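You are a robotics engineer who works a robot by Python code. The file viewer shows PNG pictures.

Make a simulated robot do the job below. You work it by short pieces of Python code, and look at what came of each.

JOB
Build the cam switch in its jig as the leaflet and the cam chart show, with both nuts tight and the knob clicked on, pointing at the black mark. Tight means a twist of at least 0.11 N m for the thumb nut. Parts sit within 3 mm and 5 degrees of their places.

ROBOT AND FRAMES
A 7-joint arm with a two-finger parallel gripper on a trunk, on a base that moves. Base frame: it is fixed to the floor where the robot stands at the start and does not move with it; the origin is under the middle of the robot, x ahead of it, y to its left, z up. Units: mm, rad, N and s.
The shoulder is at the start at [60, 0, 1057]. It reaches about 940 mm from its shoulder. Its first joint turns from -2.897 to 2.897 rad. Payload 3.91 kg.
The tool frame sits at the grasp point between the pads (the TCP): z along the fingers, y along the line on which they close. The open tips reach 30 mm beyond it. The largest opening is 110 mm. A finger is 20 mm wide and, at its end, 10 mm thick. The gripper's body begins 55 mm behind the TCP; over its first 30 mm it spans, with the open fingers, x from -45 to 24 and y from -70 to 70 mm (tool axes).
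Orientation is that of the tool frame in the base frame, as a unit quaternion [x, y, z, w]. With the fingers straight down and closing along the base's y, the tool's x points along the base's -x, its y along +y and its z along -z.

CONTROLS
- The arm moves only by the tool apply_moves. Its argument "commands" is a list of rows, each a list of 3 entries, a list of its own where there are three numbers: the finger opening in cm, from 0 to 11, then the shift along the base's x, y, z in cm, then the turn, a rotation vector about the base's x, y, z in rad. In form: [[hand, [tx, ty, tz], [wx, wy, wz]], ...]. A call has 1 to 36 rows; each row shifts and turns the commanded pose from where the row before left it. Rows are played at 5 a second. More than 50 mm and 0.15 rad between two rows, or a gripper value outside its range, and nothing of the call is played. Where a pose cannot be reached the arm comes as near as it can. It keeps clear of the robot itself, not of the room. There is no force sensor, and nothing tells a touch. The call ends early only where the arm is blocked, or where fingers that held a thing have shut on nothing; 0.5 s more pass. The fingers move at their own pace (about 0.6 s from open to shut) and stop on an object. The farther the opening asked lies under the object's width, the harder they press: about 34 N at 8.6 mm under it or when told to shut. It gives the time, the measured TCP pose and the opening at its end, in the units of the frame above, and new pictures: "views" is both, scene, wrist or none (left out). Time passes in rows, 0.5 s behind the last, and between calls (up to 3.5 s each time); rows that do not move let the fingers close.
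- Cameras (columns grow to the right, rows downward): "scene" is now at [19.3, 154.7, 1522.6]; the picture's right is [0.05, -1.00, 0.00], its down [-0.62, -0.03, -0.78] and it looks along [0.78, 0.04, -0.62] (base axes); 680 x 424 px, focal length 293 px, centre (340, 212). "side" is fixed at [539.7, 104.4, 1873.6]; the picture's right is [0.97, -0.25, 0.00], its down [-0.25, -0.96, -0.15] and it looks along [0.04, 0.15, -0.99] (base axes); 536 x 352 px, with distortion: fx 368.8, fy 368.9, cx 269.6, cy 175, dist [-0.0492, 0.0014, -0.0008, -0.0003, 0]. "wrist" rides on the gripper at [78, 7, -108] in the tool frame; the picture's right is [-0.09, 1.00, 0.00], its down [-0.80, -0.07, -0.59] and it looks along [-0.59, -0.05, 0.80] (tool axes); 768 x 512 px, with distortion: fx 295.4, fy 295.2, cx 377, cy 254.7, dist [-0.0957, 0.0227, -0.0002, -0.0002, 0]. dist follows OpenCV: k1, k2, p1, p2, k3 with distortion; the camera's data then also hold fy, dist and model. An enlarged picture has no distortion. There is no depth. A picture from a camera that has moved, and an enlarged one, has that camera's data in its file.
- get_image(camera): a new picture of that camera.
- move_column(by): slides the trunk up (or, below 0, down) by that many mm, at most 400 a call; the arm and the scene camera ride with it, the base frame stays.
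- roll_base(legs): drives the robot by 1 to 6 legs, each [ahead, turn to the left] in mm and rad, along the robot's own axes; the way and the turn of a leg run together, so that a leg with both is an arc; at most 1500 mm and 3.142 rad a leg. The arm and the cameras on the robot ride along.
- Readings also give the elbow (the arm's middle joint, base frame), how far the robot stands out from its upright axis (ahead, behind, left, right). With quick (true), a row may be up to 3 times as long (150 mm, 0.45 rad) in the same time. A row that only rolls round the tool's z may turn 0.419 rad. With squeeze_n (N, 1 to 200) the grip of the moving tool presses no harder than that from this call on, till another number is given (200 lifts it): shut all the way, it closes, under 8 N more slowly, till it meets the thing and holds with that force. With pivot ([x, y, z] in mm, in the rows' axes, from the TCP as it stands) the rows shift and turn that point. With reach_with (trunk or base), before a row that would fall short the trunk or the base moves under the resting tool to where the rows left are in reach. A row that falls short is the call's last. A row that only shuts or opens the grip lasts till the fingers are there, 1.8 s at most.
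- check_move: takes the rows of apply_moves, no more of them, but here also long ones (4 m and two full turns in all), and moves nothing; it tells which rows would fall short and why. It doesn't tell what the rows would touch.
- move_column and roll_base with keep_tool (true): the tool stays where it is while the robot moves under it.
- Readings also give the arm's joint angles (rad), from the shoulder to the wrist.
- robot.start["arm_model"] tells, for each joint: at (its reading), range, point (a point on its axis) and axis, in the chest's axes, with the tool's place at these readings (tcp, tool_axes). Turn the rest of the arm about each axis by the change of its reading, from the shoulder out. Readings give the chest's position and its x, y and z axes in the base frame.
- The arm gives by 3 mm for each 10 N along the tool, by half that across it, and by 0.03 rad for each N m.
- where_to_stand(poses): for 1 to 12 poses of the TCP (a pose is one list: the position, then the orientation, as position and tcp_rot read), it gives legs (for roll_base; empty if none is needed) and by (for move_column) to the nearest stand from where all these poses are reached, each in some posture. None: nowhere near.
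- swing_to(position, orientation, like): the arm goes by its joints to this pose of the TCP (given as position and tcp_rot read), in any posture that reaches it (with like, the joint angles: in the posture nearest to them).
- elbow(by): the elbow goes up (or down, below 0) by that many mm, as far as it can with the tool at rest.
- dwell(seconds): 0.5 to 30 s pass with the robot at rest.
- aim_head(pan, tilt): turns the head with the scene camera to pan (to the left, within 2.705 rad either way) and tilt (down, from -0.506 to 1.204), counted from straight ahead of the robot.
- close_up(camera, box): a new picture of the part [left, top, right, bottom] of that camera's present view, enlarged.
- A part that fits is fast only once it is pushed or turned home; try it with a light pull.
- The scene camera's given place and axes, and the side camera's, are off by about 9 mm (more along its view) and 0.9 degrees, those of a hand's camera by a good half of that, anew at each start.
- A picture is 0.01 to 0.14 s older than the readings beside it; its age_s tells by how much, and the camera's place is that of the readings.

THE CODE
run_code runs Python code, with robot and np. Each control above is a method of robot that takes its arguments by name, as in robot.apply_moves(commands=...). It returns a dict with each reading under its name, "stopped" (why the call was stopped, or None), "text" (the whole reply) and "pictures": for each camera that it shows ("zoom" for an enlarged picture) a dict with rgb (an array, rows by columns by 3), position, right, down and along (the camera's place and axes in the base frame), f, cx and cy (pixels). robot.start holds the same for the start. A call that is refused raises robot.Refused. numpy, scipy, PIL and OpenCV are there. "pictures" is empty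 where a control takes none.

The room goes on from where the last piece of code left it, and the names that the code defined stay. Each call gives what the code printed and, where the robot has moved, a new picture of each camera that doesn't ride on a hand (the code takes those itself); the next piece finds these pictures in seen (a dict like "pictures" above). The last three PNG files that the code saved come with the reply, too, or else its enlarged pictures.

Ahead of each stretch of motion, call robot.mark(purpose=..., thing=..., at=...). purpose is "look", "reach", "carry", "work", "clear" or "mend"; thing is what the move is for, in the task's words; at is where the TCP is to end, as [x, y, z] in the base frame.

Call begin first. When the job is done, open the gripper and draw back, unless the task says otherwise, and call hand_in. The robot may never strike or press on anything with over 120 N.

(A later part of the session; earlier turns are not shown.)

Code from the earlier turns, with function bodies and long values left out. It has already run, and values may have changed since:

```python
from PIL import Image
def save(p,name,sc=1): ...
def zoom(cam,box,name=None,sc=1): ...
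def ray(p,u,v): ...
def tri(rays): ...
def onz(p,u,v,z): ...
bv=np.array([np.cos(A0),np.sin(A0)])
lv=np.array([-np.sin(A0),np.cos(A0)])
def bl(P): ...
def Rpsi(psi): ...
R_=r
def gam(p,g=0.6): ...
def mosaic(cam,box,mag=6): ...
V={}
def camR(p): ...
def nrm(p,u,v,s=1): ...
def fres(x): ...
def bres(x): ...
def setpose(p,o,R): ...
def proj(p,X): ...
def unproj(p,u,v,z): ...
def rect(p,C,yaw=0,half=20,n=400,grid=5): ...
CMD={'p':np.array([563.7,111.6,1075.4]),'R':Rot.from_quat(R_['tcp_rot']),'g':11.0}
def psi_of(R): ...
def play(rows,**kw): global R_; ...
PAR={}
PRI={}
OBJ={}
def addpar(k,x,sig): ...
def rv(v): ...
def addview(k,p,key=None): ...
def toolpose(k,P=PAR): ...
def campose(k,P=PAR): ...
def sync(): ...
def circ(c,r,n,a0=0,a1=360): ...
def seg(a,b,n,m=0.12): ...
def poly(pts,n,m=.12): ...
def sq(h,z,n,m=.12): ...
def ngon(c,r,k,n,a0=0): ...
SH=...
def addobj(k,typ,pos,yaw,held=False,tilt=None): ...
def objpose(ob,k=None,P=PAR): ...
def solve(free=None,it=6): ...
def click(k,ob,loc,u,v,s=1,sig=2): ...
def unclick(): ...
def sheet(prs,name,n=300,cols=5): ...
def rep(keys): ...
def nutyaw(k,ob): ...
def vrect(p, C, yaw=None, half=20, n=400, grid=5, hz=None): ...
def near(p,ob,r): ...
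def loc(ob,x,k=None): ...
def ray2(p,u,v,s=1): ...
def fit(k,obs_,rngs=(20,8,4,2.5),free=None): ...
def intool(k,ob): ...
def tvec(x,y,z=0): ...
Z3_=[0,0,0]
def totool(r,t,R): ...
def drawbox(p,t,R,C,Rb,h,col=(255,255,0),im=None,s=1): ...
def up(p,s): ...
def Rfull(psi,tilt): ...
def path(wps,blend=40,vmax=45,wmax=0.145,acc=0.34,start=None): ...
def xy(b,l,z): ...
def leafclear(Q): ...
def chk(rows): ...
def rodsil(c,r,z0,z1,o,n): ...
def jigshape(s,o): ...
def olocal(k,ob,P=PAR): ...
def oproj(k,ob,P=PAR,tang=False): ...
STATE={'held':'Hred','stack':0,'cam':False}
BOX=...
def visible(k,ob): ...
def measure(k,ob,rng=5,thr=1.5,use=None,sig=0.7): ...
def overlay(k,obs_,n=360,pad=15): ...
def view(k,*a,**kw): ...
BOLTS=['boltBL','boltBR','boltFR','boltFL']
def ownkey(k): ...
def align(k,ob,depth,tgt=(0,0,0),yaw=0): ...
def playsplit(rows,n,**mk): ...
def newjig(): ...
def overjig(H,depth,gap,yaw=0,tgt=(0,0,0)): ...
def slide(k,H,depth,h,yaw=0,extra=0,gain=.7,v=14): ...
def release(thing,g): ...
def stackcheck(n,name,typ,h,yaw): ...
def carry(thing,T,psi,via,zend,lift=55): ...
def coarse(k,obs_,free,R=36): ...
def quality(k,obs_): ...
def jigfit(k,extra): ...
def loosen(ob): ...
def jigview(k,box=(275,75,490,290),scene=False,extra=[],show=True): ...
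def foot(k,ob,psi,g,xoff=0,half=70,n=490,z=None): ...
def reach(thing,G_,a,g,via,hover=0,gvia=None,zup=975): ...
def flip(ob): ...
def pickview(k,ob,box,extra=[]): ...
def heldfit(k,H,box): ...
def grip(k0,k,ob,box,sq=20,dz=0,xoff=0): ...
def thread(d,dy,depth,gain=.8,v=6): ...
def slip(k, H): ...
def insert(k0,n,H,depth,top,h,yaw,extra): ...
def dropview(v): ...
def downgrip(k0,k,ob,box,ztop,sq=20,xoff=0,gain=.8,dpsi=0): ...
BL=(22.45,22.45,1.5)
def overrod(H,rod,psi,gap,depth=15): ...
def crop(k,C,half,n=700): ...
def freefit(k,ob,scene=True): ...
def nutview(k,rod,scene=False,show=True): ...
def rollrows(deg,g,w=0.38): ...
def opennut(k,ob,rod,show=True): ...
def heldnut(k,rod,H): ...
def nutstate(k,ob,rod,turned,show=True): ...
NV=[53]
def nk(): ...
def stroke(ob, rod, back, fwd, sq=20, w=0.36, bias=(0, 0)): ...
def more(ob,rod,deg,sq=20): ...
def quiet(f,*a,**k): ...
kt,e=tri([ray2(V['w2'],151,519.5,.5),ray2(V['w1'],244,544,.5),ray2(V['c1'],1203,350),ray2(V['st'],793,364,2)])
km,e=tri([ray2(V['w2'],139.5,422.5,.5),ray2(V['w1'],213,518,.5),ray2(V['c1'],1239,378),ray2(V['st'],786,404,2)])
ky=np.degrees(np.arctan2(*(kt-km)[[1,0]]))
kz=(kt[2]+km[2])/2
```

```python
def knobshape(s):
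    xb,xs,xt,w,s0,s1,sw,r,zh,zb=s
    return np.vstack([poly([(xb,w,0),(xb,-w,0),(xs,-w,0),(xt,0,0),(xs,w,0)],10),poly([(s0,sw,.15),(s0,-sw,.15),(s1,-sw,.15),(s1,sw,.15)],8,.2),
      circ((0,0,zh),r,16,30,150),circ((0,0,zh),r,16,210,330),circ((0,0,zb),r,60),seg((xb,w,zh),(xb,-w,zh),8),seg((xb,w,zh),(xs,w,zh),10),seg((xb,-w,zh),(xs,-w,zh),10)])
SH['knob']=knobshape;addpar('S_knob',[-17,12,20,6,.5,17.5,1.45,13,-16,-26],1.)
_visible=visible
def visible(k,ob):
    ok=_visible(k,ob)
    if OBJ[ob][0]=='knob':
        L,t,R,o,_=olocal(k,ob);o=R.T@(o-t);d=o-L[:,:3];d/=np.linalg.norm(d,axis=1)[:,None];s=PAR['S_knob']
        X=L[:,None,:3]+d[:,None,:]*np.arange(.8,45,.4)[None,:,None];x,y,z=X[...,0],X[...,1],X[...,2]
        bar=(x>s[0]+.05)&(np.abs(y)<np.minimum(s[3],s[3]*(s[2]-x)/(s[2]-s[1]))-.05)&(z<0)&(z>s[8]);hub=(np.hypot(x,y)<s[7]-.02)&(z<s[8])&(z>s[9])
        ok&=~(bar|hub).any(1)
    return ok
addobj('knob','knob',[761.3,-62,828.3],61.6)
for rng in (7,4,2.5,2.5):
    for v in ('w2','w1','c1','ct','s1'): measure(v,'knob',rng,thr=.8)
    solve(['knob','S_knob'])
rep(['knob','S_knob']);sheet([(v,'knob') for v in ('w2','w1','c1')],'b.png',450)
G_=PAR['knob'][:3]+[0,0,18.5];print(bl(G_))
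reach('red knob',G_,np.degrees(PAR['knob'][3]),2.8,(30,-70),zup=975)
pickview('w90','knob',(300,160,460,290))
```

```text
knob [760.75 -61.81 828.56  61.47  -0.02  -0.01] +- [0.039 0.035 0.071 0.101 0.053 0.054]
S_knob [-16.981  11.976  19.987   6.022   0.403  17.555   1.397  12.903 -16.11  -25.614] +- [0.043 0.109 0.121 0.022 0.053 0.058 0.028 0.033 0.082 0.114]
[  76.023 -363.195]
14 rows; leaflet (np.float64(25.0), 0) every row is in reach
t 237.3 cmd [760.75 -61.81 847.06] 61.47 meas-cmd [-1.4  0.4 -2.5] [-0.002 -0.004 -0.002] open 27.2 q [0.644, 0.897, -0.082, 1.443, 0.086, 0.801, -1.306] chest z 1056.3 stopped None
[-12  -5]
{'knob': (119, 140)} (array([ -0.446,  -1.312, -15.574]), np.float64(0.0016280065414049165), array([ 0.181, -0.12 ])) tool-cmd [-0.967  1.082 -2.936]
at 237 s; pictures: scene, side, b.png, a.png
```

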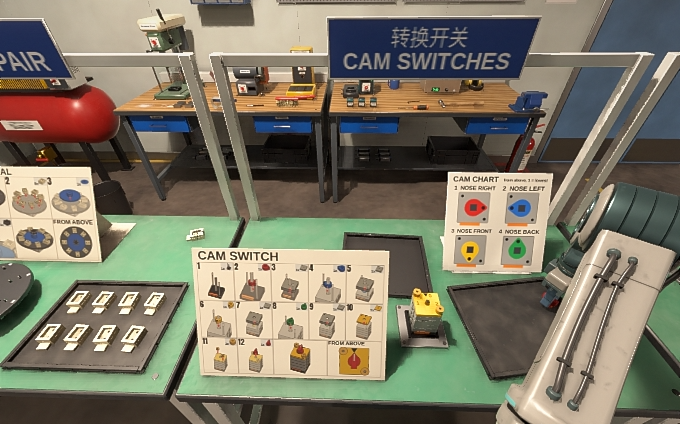

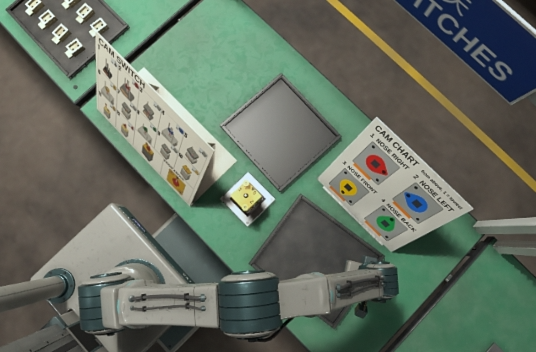

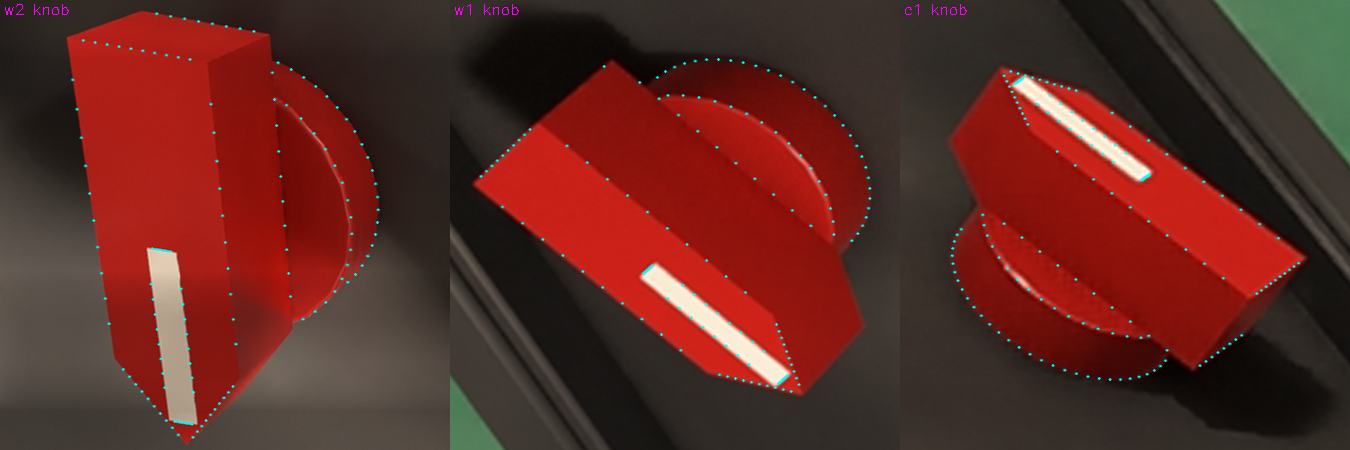

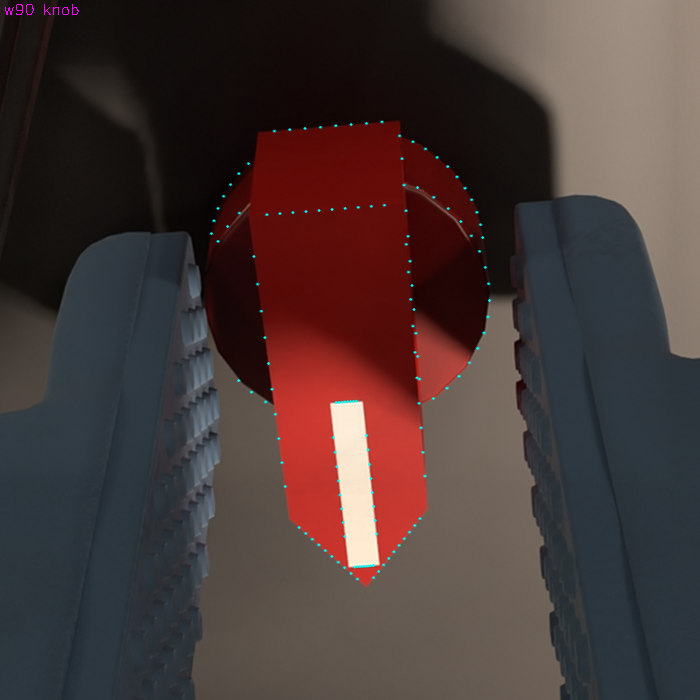

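```python
loosen('Jcover');stackcheck(90,'Jcover','cover',76,0)
for o in ('Jnut1','Jnut2'):
    loosen(o);PRI[o][1][:3]=1
    for rng in (4,2.5):
        for v in ('s90','c90'): measure(v,o,rng)
        solve([o])
    rep([o])
sheet([(v,['Jcover','Jnut1','Jnut2']) for v in ('s90','c90')],'d.png',600)
BOX['knob']=([1,0,-13],[17,12,13])
H=grip('w90','w91','knob',(313,175,441,285),sq=200);assert 9<R_['opening']<14
T,psi=overjig(H,26,8,yaw=0);T[:2]+=[.5,.2];print(T,psi);assert 20<psi<40
carry('red knob',T,psi,(18,-85),945)
jigview('w92',scene=True,extra=['Jcover','Jnut1']);align('w92',H,26)
```

```text
Jcover [512.76 212.76 901.96  29.17  -0.    -0.05] +- [0.074 0.068 0.194 0.169 0.335 0.294]
jig [512.51 212.87 913.85  29.25  -0.01   0.02] +- [0.069 0.071 0.092 0.149 0.04  0.04 ]
height over base 75.81004070562138
Jnut1 [  503.91   182.29   917.06 -1434.72     0.15    -0.57] +- [0.1   0.07  0.188 0.455 0.114 0.114]
Jnut2 [  521.18   243.4    916.93 -1337.72     0.2      0.33] +- [0.104 0.078 0.192 0.456 0.114 0.114]
t 237.9 cmd [761.5  -62.62 847.06] 61.47 meas-cmd [-0.7  1.2 -1.8] [-0.002 -0.004 -0.002] open 10.8 q [0.646, 0.897, -0.082, 1.44, 0.086, 0.805, -1.307] chest z 1056.3 stopped None
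[ -3 -31]
Hknob [ -2.49  -0.03 -16.39   0.3   -0.08   0.59] +- [0.071 0.026 0.131 0.114 0.125 0.111]
{'Hknob': (91, 97)}
[515.171 214.301 964.238] 28.9493644181502
14 rows; leaflet (np.float64(47.2), 14) every row is in reach
t 241.2 cmd [515.17 214.3  964.24] 28.95 meas-cmd [-2.2  2.4 -2.7] [ 0.004  0.001 -0.004] open 10.8 q [-0.052, 0.258, -0.127, 2.201, 0.056, 0.684, -0.094] chest z 1056.2 stopped None
shift [12  1]
{'jig': (16, 28), 'boltBL': (20, 24), 'boltBR': (8, 10), 'boltFR': (20, 24), 'boltFL': (24, 24), 'Jcover': (31, 70), 'Jnut1': (59, 60), 'Hknob': (95, 97)}
w92 [ 0.222 -1.025  0.336 -0.001 -0.001 -0.   ] +- [0.115 0.107 0.097 0.001 0.001 0.   ]
jig [512.44 213.01 913.87  29.32  -0.01   0.02] +- [0.132 0.089 0.097 0.191 0.04  0.04 ]
Hknob [ -2.46  -0.03 -16.42   0.28  -0.09   0.6 ] +- [0.05  0.018 0.091 0.08  0.084 0.078]
Jcover [512.77 212.86 901.93  29.16   0.01  -0.05] +- [0.082 0.075 0.087 0.094 0.109 0.11 ]
Jnut1 [  503.93   182.45   917.03 -1434.72     0.15    -0.54] +- [0.093 0.08  0.094 0.437 0.114 0.113]
to go [ 0.88 -0.48 -5.77] (b,l) [ 0.52 -0.86] yaw 0.32 axis b,l [ 0.011 -0.001] tool-cmd [-1.18  0.48 -2.19]
at 241 s; pictures: scene, side, c.png, b.png, a.png
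```

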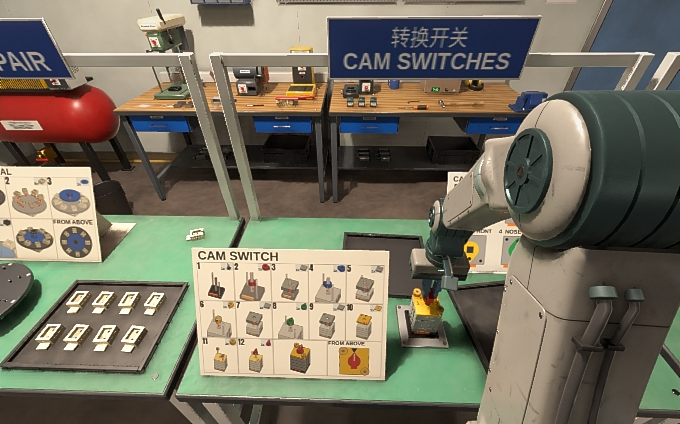

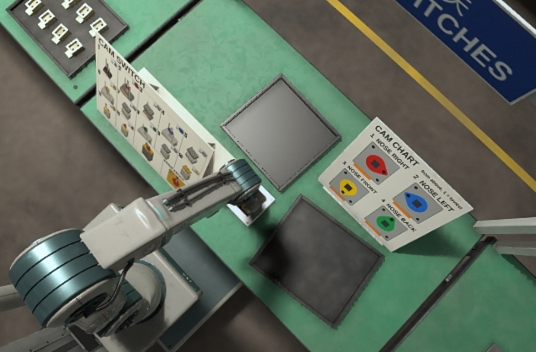

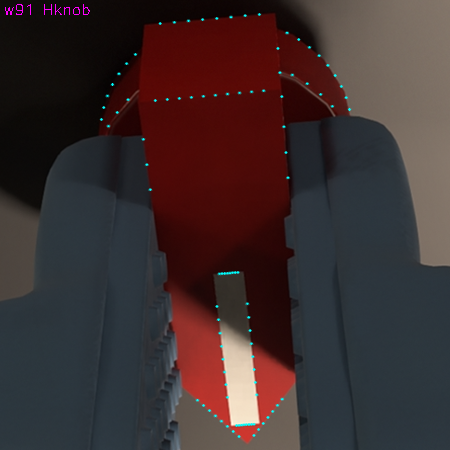

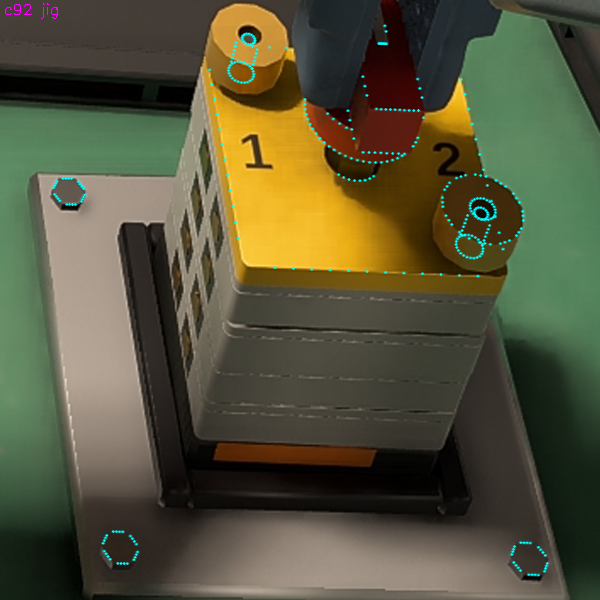

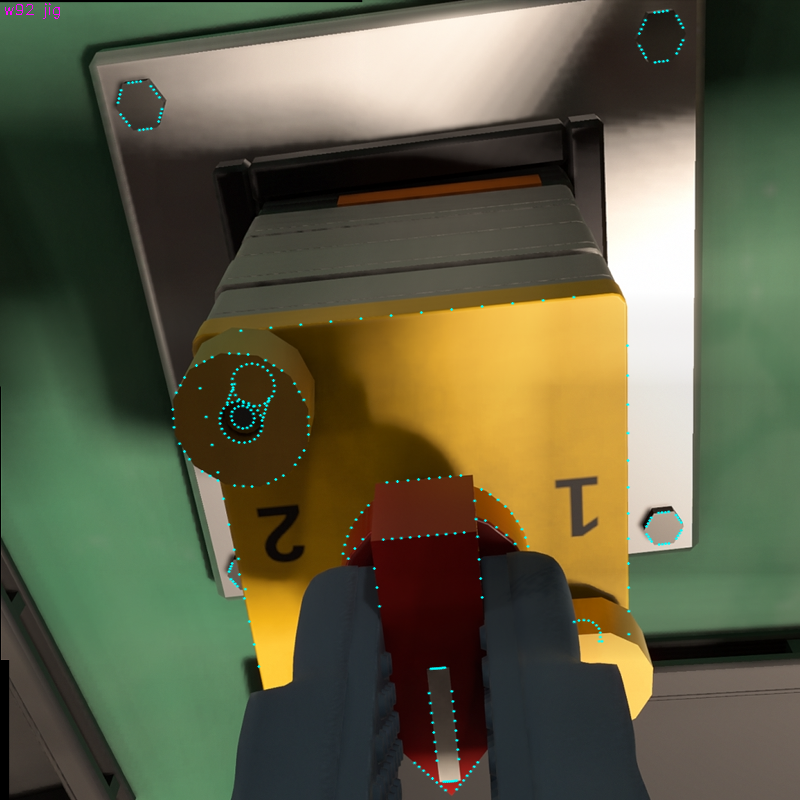

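```python
NV[0]=92;EX=['Jcover','Jnut1']
d,dy=align('w92',H,26);tl=(CMD['R']*Rpsi(CMD['psi']).inv()).as_rotvec()[:2]-.009*lv
play(path([(CMD['p']+np.r_[(d[:2]-.38*bv)*.7,d[2]+1.8],CMD['psi']+dy*.7,0,tl)],vmax=5))
k=nk();jigview(k,extra=EX,show=False);d,dy=align(k,H,26);assert np.linalg.norm(d[:2])<1.1
thread(d,dy,8,gain=.6,v=3.5)
k=nk();jigview(k,extra=EX,scene=True);d,dy=align(k,H,26);slip(k,H)
```

```text
to go [ 0.88 -0.48 -5.77] (b,l) [ 0.52 -0.86] yaw 0.32 axis b,l [ 0.011 -0.001] tool-cmd [-1.18  0.48 -2.19]
t 241.9 cmd [515.56 213.83 960.27] 29.18 meas-cmd [-1.   1.8 -0.7] [ 0.004 -0.    -0.008] open 10.8 q [-0.049, 0.264, -0.126, 2.21, 0.059, 0.663, -0.101] chest z 1056.2 stopped None
shift [10  6]
{'jig': (16, 28), 'boltBL': (19, 24), 'boltBR': (11, 12), 'boltFR': (20, 24), 'boltFL': (20, 24), 'Jcover': (30, 70), 'Jnut1': (60, 60), 'Hknob': (95, 97)}
w93 [ 0.042 -1.087 -0.563 -0.001  0.001  0.   ] +- [0.136 0.135 0.102 0.001 0.001 0.   ]
jig [512.41 213.   913.88  29.29  -0.01   0.02] +- [0.252 0.125 0.1   0.457 0.04  0.04 ]
Hknob [ -2.45  -0.04 -16.43   0.27  -0.09   0.6 ] +- [0.04  0.014 0.074 0.066 0.068 0.063]
Jcover [512.74 212.86 901.91  29.18   0.01  -0.05] +- [0.099 0.093 0.091 0.102 0.113 0.114]
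Jnut1 [  503.9    182.45   917.   -1434.74     0.15    -0.52] +- [0.114 0.103 0.097 0.435 0.114 0.113]
to go [-0.36  0.32 -2.32] (b,l) [-0.15  0.46] yaw 0.27 axis b,l [ 0.002 -0.002] tool-cmd [-0.69 -0.07 -1.62]
t 243.4 cmd [515.34 214.03 949.95] 29.34 meas-cmd [-0.3  0.2 -1.2] [ 0.004 -0.    -0.   ] open 10.8 q [-0.045, 0.283, -0.122, 2.218, 0.065, 0.634, -0.113] chest z 1056.2 stopped None
shift [ 6 10]
{'jig': (16, 28), 'boltBL': (22, 24), 'boltBR': (8, 8), 'boltFR': (20, 24), 'boltFL': (23, 24), 'Jcover': (27, 58), 'Jnut1': (60, 60), 'Hknob': (96, 97)}
w94 [-0.596 -0.763  0.245 -0.001  0.    -0.002] +- [0.106 0.099 0.089 0.001 0.001 0.   ]
jig [512.4  213.04 913.87  29.31  -0.01   0.02] +- [0.133 0.089 0.098 0.19  0.04  0.04 ]
Hknob [ -2.45  -0.04 -16.43   0.26  -0.1    0.6 ] +- [0.035 0.012 0.064 0.057 0.059 0.055]
Jcover [512.73 212.9  901.88  29.18   0.01  -0.05] +- [0.084 0.076 0.086 0.102 0.109 0.111]
Jnut1 [  503.91   182.5    916.97 -1434.75     0.15    -0.49] +- [0.096 0.081 0.093 0.435 0.114 0.113]
to go [0.16 0.18 7.52] (b,l) [0.23 0.07] yaw -0.23 axis b,l [ 0.002 -0.001] tool-cmd [-1.03 -0.05 -1.15]
slip px [0 0]
at 243 s; pictures: scene, side, b.png, a.png
```

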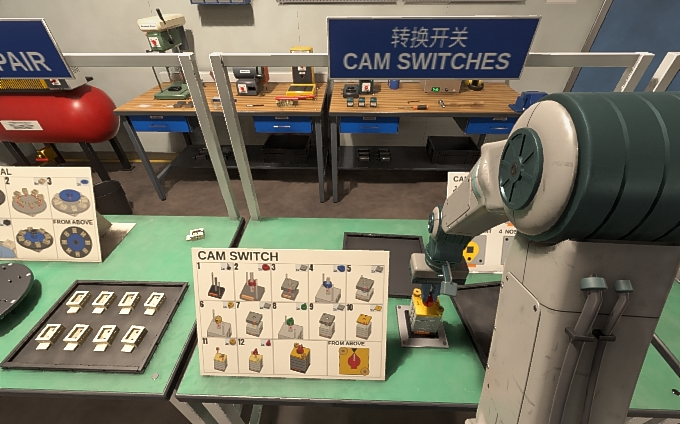

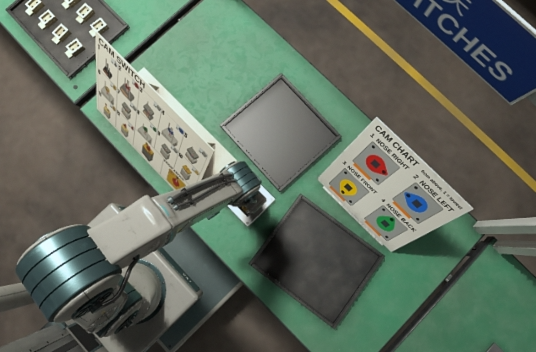

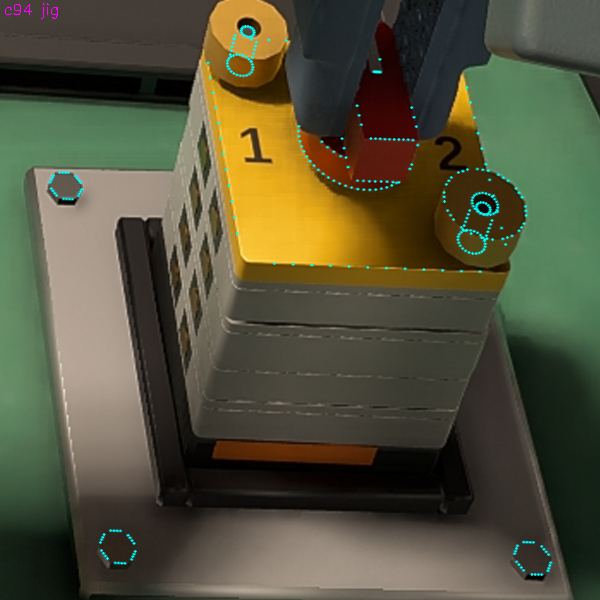

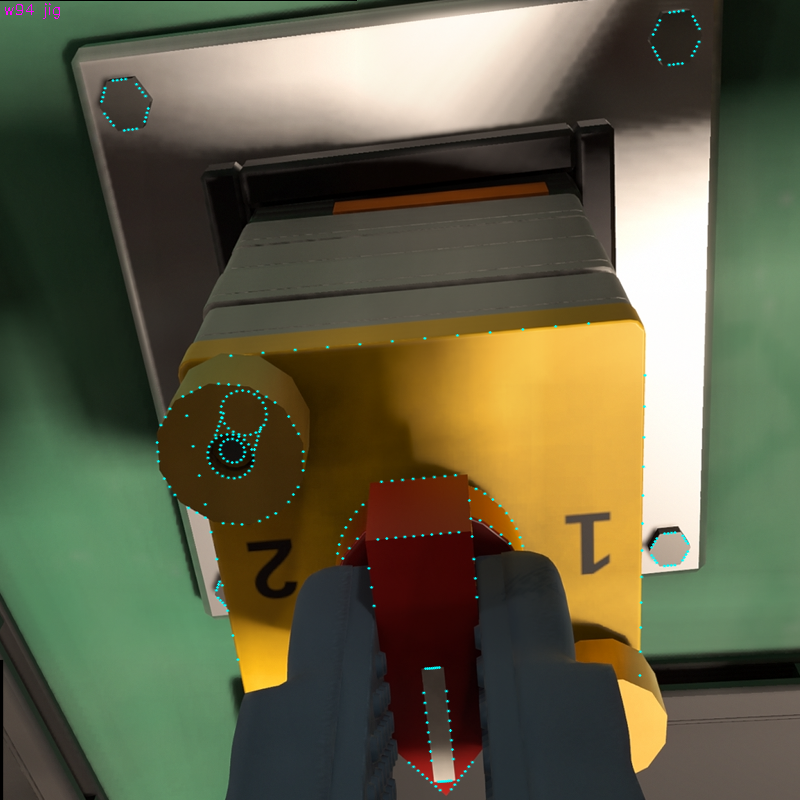

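```python
robot.mark(purpose='work',thing='red knob',at=[float(CMD['p'][0]),float(CMD['p'][1]),945.])
def knobview(scene=False):
    loosen(H);PRI[H][1][:]=[.5,.3,2,.02,.02,.02];k=nk();quiet(jigview,k,extra=EX,scene=scene);rep([H]);print(quality(k,[H]));return align(k,H,26)
for dz in (6.5,6):
    r=play(path([(CMD['p']+[0,0,-dz],CMD['psi'],0)],vmax=3));knobview(True)
    if r['stopped']:break
```

```text
t 244.6 cmd [515.34 214.03 943.45] 29.34 meas-cmd [-0.2  0.8  2.7] [ 0.004 -0.002 -0.   ] open 10.8 q [-0.044, 0.29, -0.12, 2.22, 0.066, 0.625, -0.117] chest z 1056.1 stopped None
jig [512.44 212.93 913.87  29.37  -0.01   0.02] +- [0.132 0.089 0.098 0.19  0.04  0.04 ]
Hknob [ -2.45  -0.03 -16.41   0.21  -0.15   0.61] +- [0.068 0.025 0.126 0.112 0.114 0.106]
{'Hknob': (95, 97)}
to go [-0.18  0.02 10.15] (b,l) [-0.15  0.1 ] yaw -0.14 axis b,l [-0. -0.] tool-cmd [-0.73 -0.02  2.71]
t 245.6 cmd [515.34 214.03 937.45] 29.34 meas-cmd [-0.2  0.9  8.7] [ 0.004 -0.002 -0.001] open 10.8 q [-0.045, 0.293, -0.12, 2.217, 0.065, 0.623, -0.115] chest z 1056.5 stopped None
jig [512.45 212.95 913.87  29.4   -0.01   0.02] +- [0.134 0.089 0.098 0.194 0.04  0.04 ]
Hknob [ -2.44  -0.03 -16.43   0.19  -0.15   0.6 ] +- [0.068 0.025 0.126 0.112 0.114 0.106]
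{'Hknob': (95, 97)}
to go [-0.23  0.01 10.24] (b,l) [-0.19  0.12] yaw -0.07 axis b,l [-0.001 -0.   ] tool-cmd [-0.71 -0.01  8.64]
at 246 s; pictures: scene, side, b.png, a.png
```

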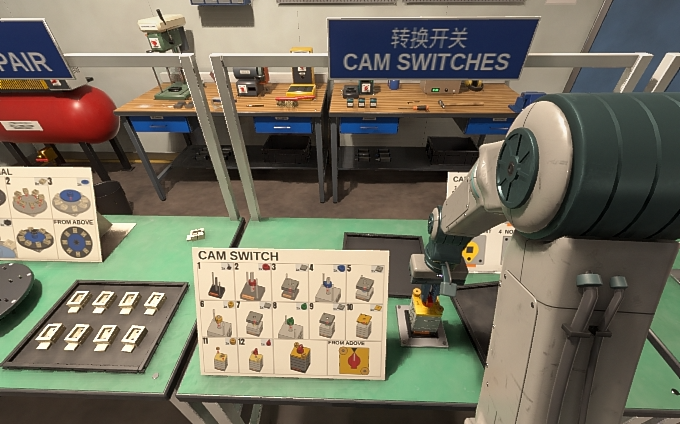

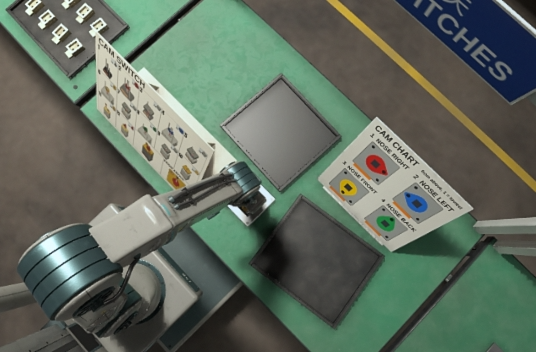

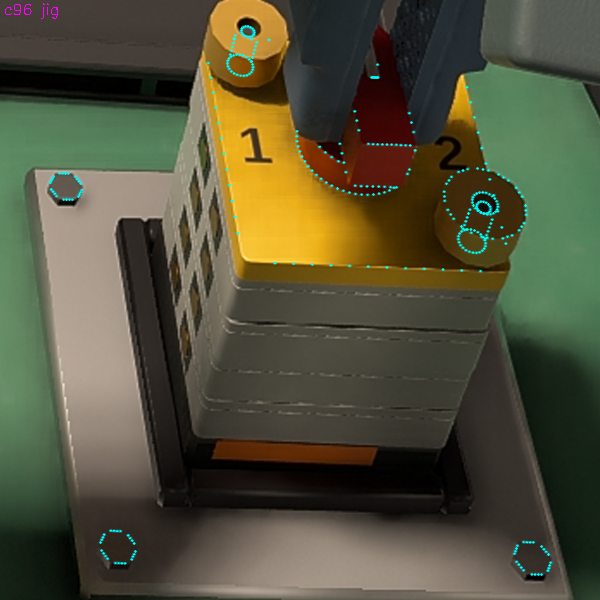

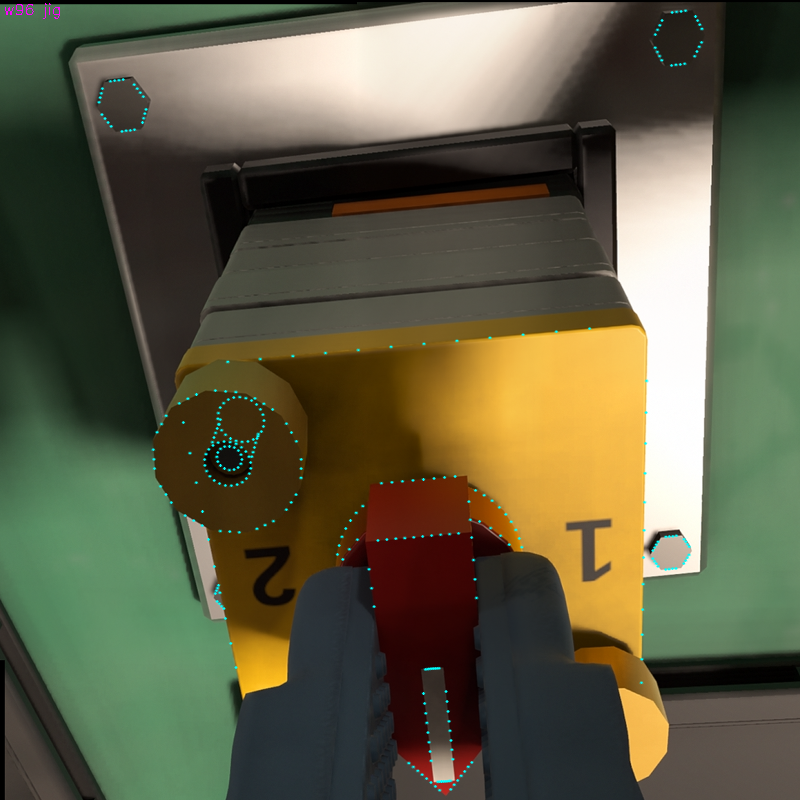

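```python
SAVE={o:PAR[o].copy() for o in ['jig','Jcover','Jnut1','Jnut2']}
play(path([(np.r_[CMD['p'][:2],950.7],CMD['psi'],0)],vmax=4))
def liftview():
    k=nk();c='c'+k[1:];view(k,(275,75,490,290));view(c,(365,270,478,350),'scene','c1',k);ownkey(c)
    Hs=[STATE['held']] if STATE['held'] else []
    for o in EX+Hs: loosen(o)
    for o in EX: PRI[o][1][:]=[1,1,4,.02,.02,.02]
    print(coarse(k,BOLTS,[k]));fit(k,BOLTS+Hs,rngs=(5,3),free=[k]+Hs);fit(c,BOLTS,rngs=(4,2.5))
    for o in EX: print(coarse(k,[o],[o]))
    for rng in (7,4,2.5):
        for v in (k,c):
            for o in EX+BOLTS+Hs: measure(v,o,rng)
        solve([k,c]+EX+Hs)
    rep(EX+Hs);print(quality(k,EX+BOLTS+Hs),'tool-cmd',toolpose(k)[0]-CMD['p'])
    if Hs: print('knob top',objpose(H,k)[0],'over cover',objpose(H,k)[0][2]-PAR['Jcover'][2])
    sheet([(k,EX+BOLTS+Hs),(c,EX+BOLTS+Hs)],'a.png',750)
print('before',objpose(H,'w96')[0][2]-PAR['Jcover'][2]);liftview()
```

```text
t 247.2 cmd [515.34 214.03 950.7 ] 29.34 meas-cmd [-0.5  0.5 -3.6] [ 0.006 -0.002 -0.001] open 10.8 q [-0.045, 0.283, -0.12, 2.222, 0.063, 0.628, -0.113] chest z 1056.3 stopped None
before 27.810375296061125
[ 5 -1]
[0 3]
[-4  5]
Jcover [512.88 212.77 903.2   29.25   0.3   -0.41] +- [0.118 0.101 0.184 0.127 0.353 0.446]
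Jnut1 [  504.14   182.27   918.04 -1435.01     0.4      0.19] +- [0.178 0.091 0.32  0.824 0.63  0.505]
Hknob [ -2.44  -0.04 -16.43   0.19  -0.15   0.6 ] +- [0.045 0.022 0.078 0.107 0.081 0.078]
{'Jcover': (26, 58), 'Jnut1': (57, 60), 'boltBL': (22, 24), 'boltBR': (5, 8), 'boltFR': (21, 24), 'boltFL': (19, 24), 'Hknob': (95, 97)} tool-cmd [-0.739 -0.112 -3.105]
knob top [512.619 212.821 931.139] over cover 27.939968154694952
at 247 s; pictures: scene, side, a.png
```

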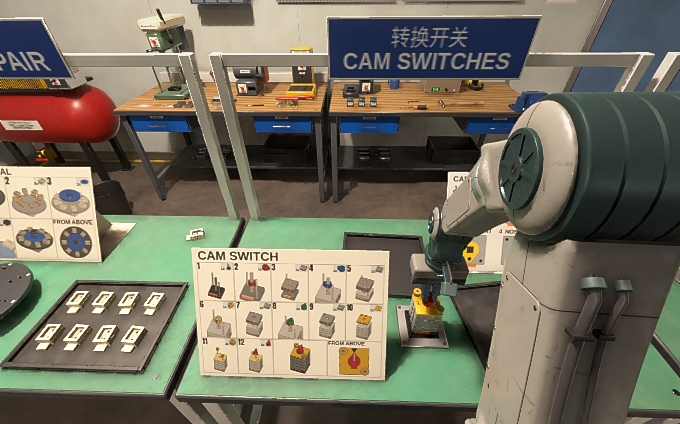

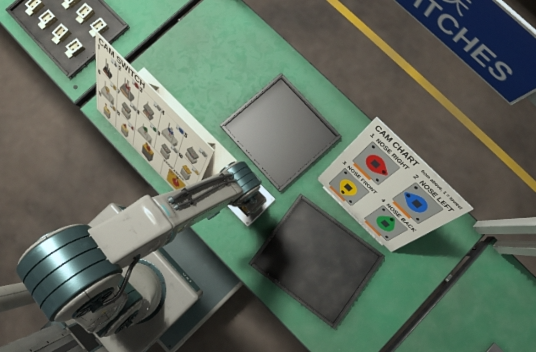

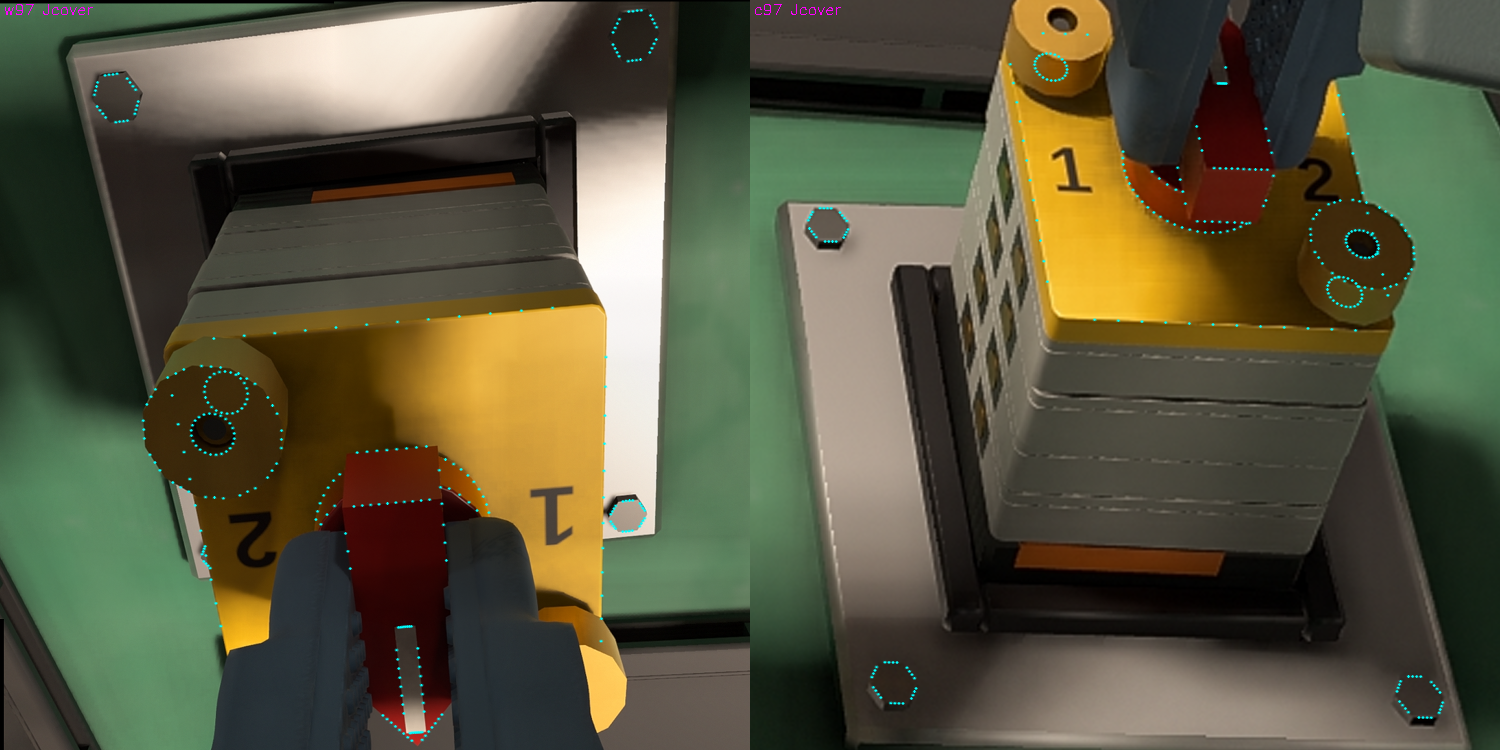

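```python
play(path([(np.r_[CMD['p'][:2],946.3],CMD['psi'],0)],vmax=3))
E=xy(-10,-130,1050)
robot.mark(purpose='clear',thing='red knob',at=E.tolist())
play([[1.8,Z3_,Z3_]]);STATE['held']=None
rows=path([(np.r_[CMD['p'][:2],1005],CMD['psi'],1.8),(E,CMD['psi'],8.0)],blend=25,vmax=35);chk(rows);play(rows)
for o in SAVE: PAR[o][:]=SAVE[o]
view('s99',(205,170,294,228),'side','s');view('c99',(365,272,478,350),'scene','c1');ownkey('c99')
addobj('Jknob','knob',loc('jig',(0,0,15.8)),29.3,tilt=.01);O=['Jcover','Jnut1','Jnut2','Jknob']
for o in O[:3]: loosen(o);PRI[o][1][:]=[1,1,2,.03,.01,.01]
for rng in (6,4,2.5):
    for v in ('s99','c99'):
        for o in O+BOLTS: measure(v,o,rng)
    solve(O+['c99'])
rep(O);save(V['s99'],'a.png',2);save(V['c99'],'b.png',1.6)
```

```text
t 248.1 cmd [515.34 214.03 946.3 ] 29.34 meas-cmd [-1.2  0.2 -0.2] [ 0.004 -0.    -0.001] open 10.8 q [-0.045, 0.29, -0.12, 2.22, 0.063, 0.625, -0.113] chest z 1058.0 stopped None
t 248.7 cmd [515.34 214.03 946.3 ] 29.34 meas-cmd [-0.7  0.8 -0.8] [ 0.004 -0.    -0.001] open 17.9 q [-0.045, 0.29, -0.12, 2.22, 0.063, 0.623, -0.112] chest z 1057.8 stopped None
8 rows; leaflet (np.float64(47.2), 0) every row is in reach
t 250.8 cmd [ 569.1    96.47 1050.  ] 29.34 meas-cmd [ 1.4  0.1 -1.9] [ 0.     0.005 -0.001] open 79.8 q [0.169, 0.157, -0.246, 2.04, 0.052, 0.946, -0.433] chest z 1057.8 stopped None
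Jcover [512.74 212.73 901.93  29.22  -0.06  -0.09] +- [0.087 0.074 0.236 0.178 0.344 0.307]
Jnut1 [  503.93   182.29   916.95 -1434.87     0.16    -0.37] +- [0.101 0.078 0.25  1.578 0.554 0.529]
Jnut2 [  521.18   243.4    916.83 -1337.74     0.17     0.25] +- [0.105 0.086 0.257 1.59  0.552 0.53 ]
Jknob [512.53 212.86 929.69  29.61   0.02  -0.1 ] +- [0.081 0.073 0.211 0.349 0.26  0.28 ]
at 251 s; pictures: scene, side, a.png, b.png
```

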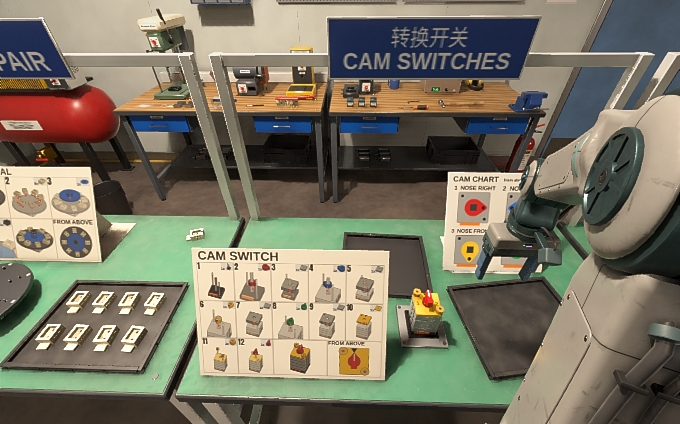

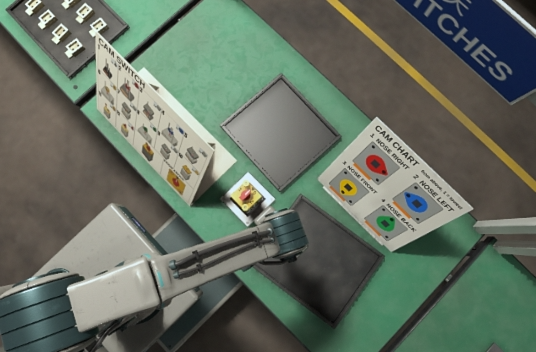

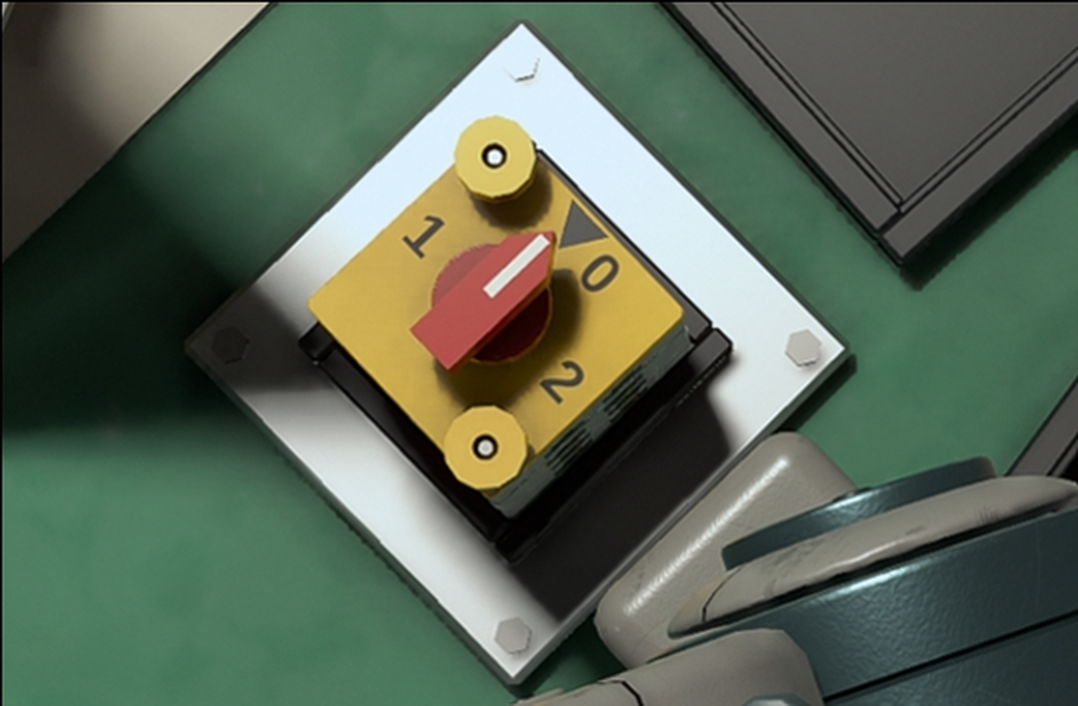

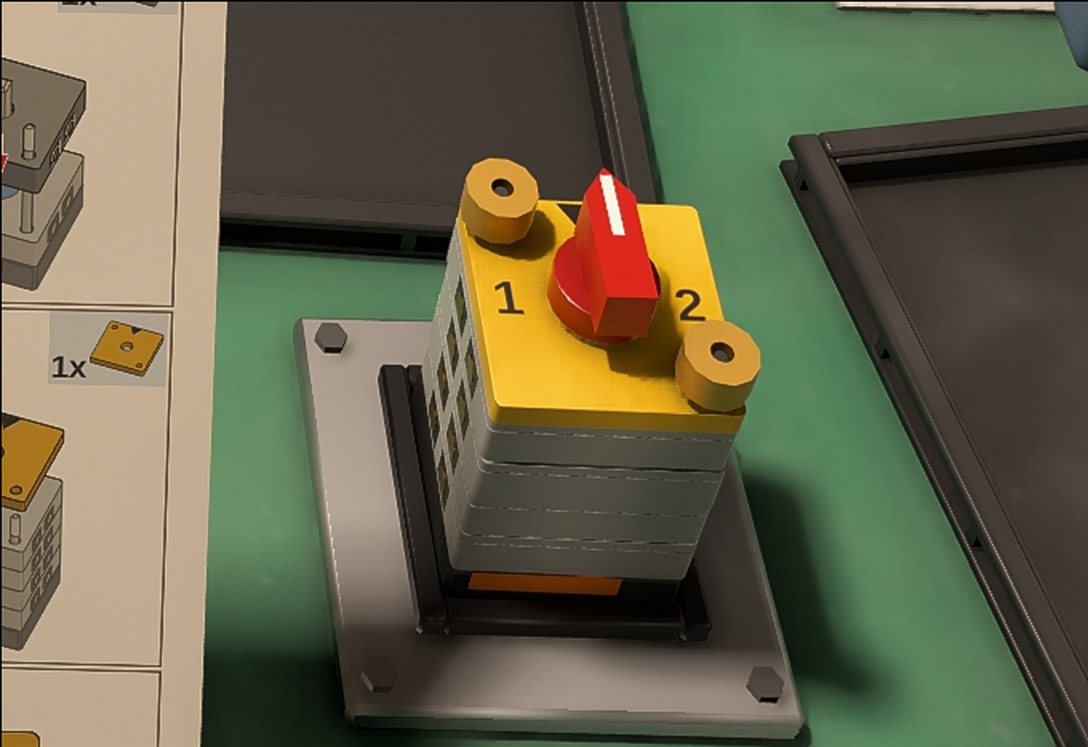

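Request:
hand_in()

```text
Handed in.
```

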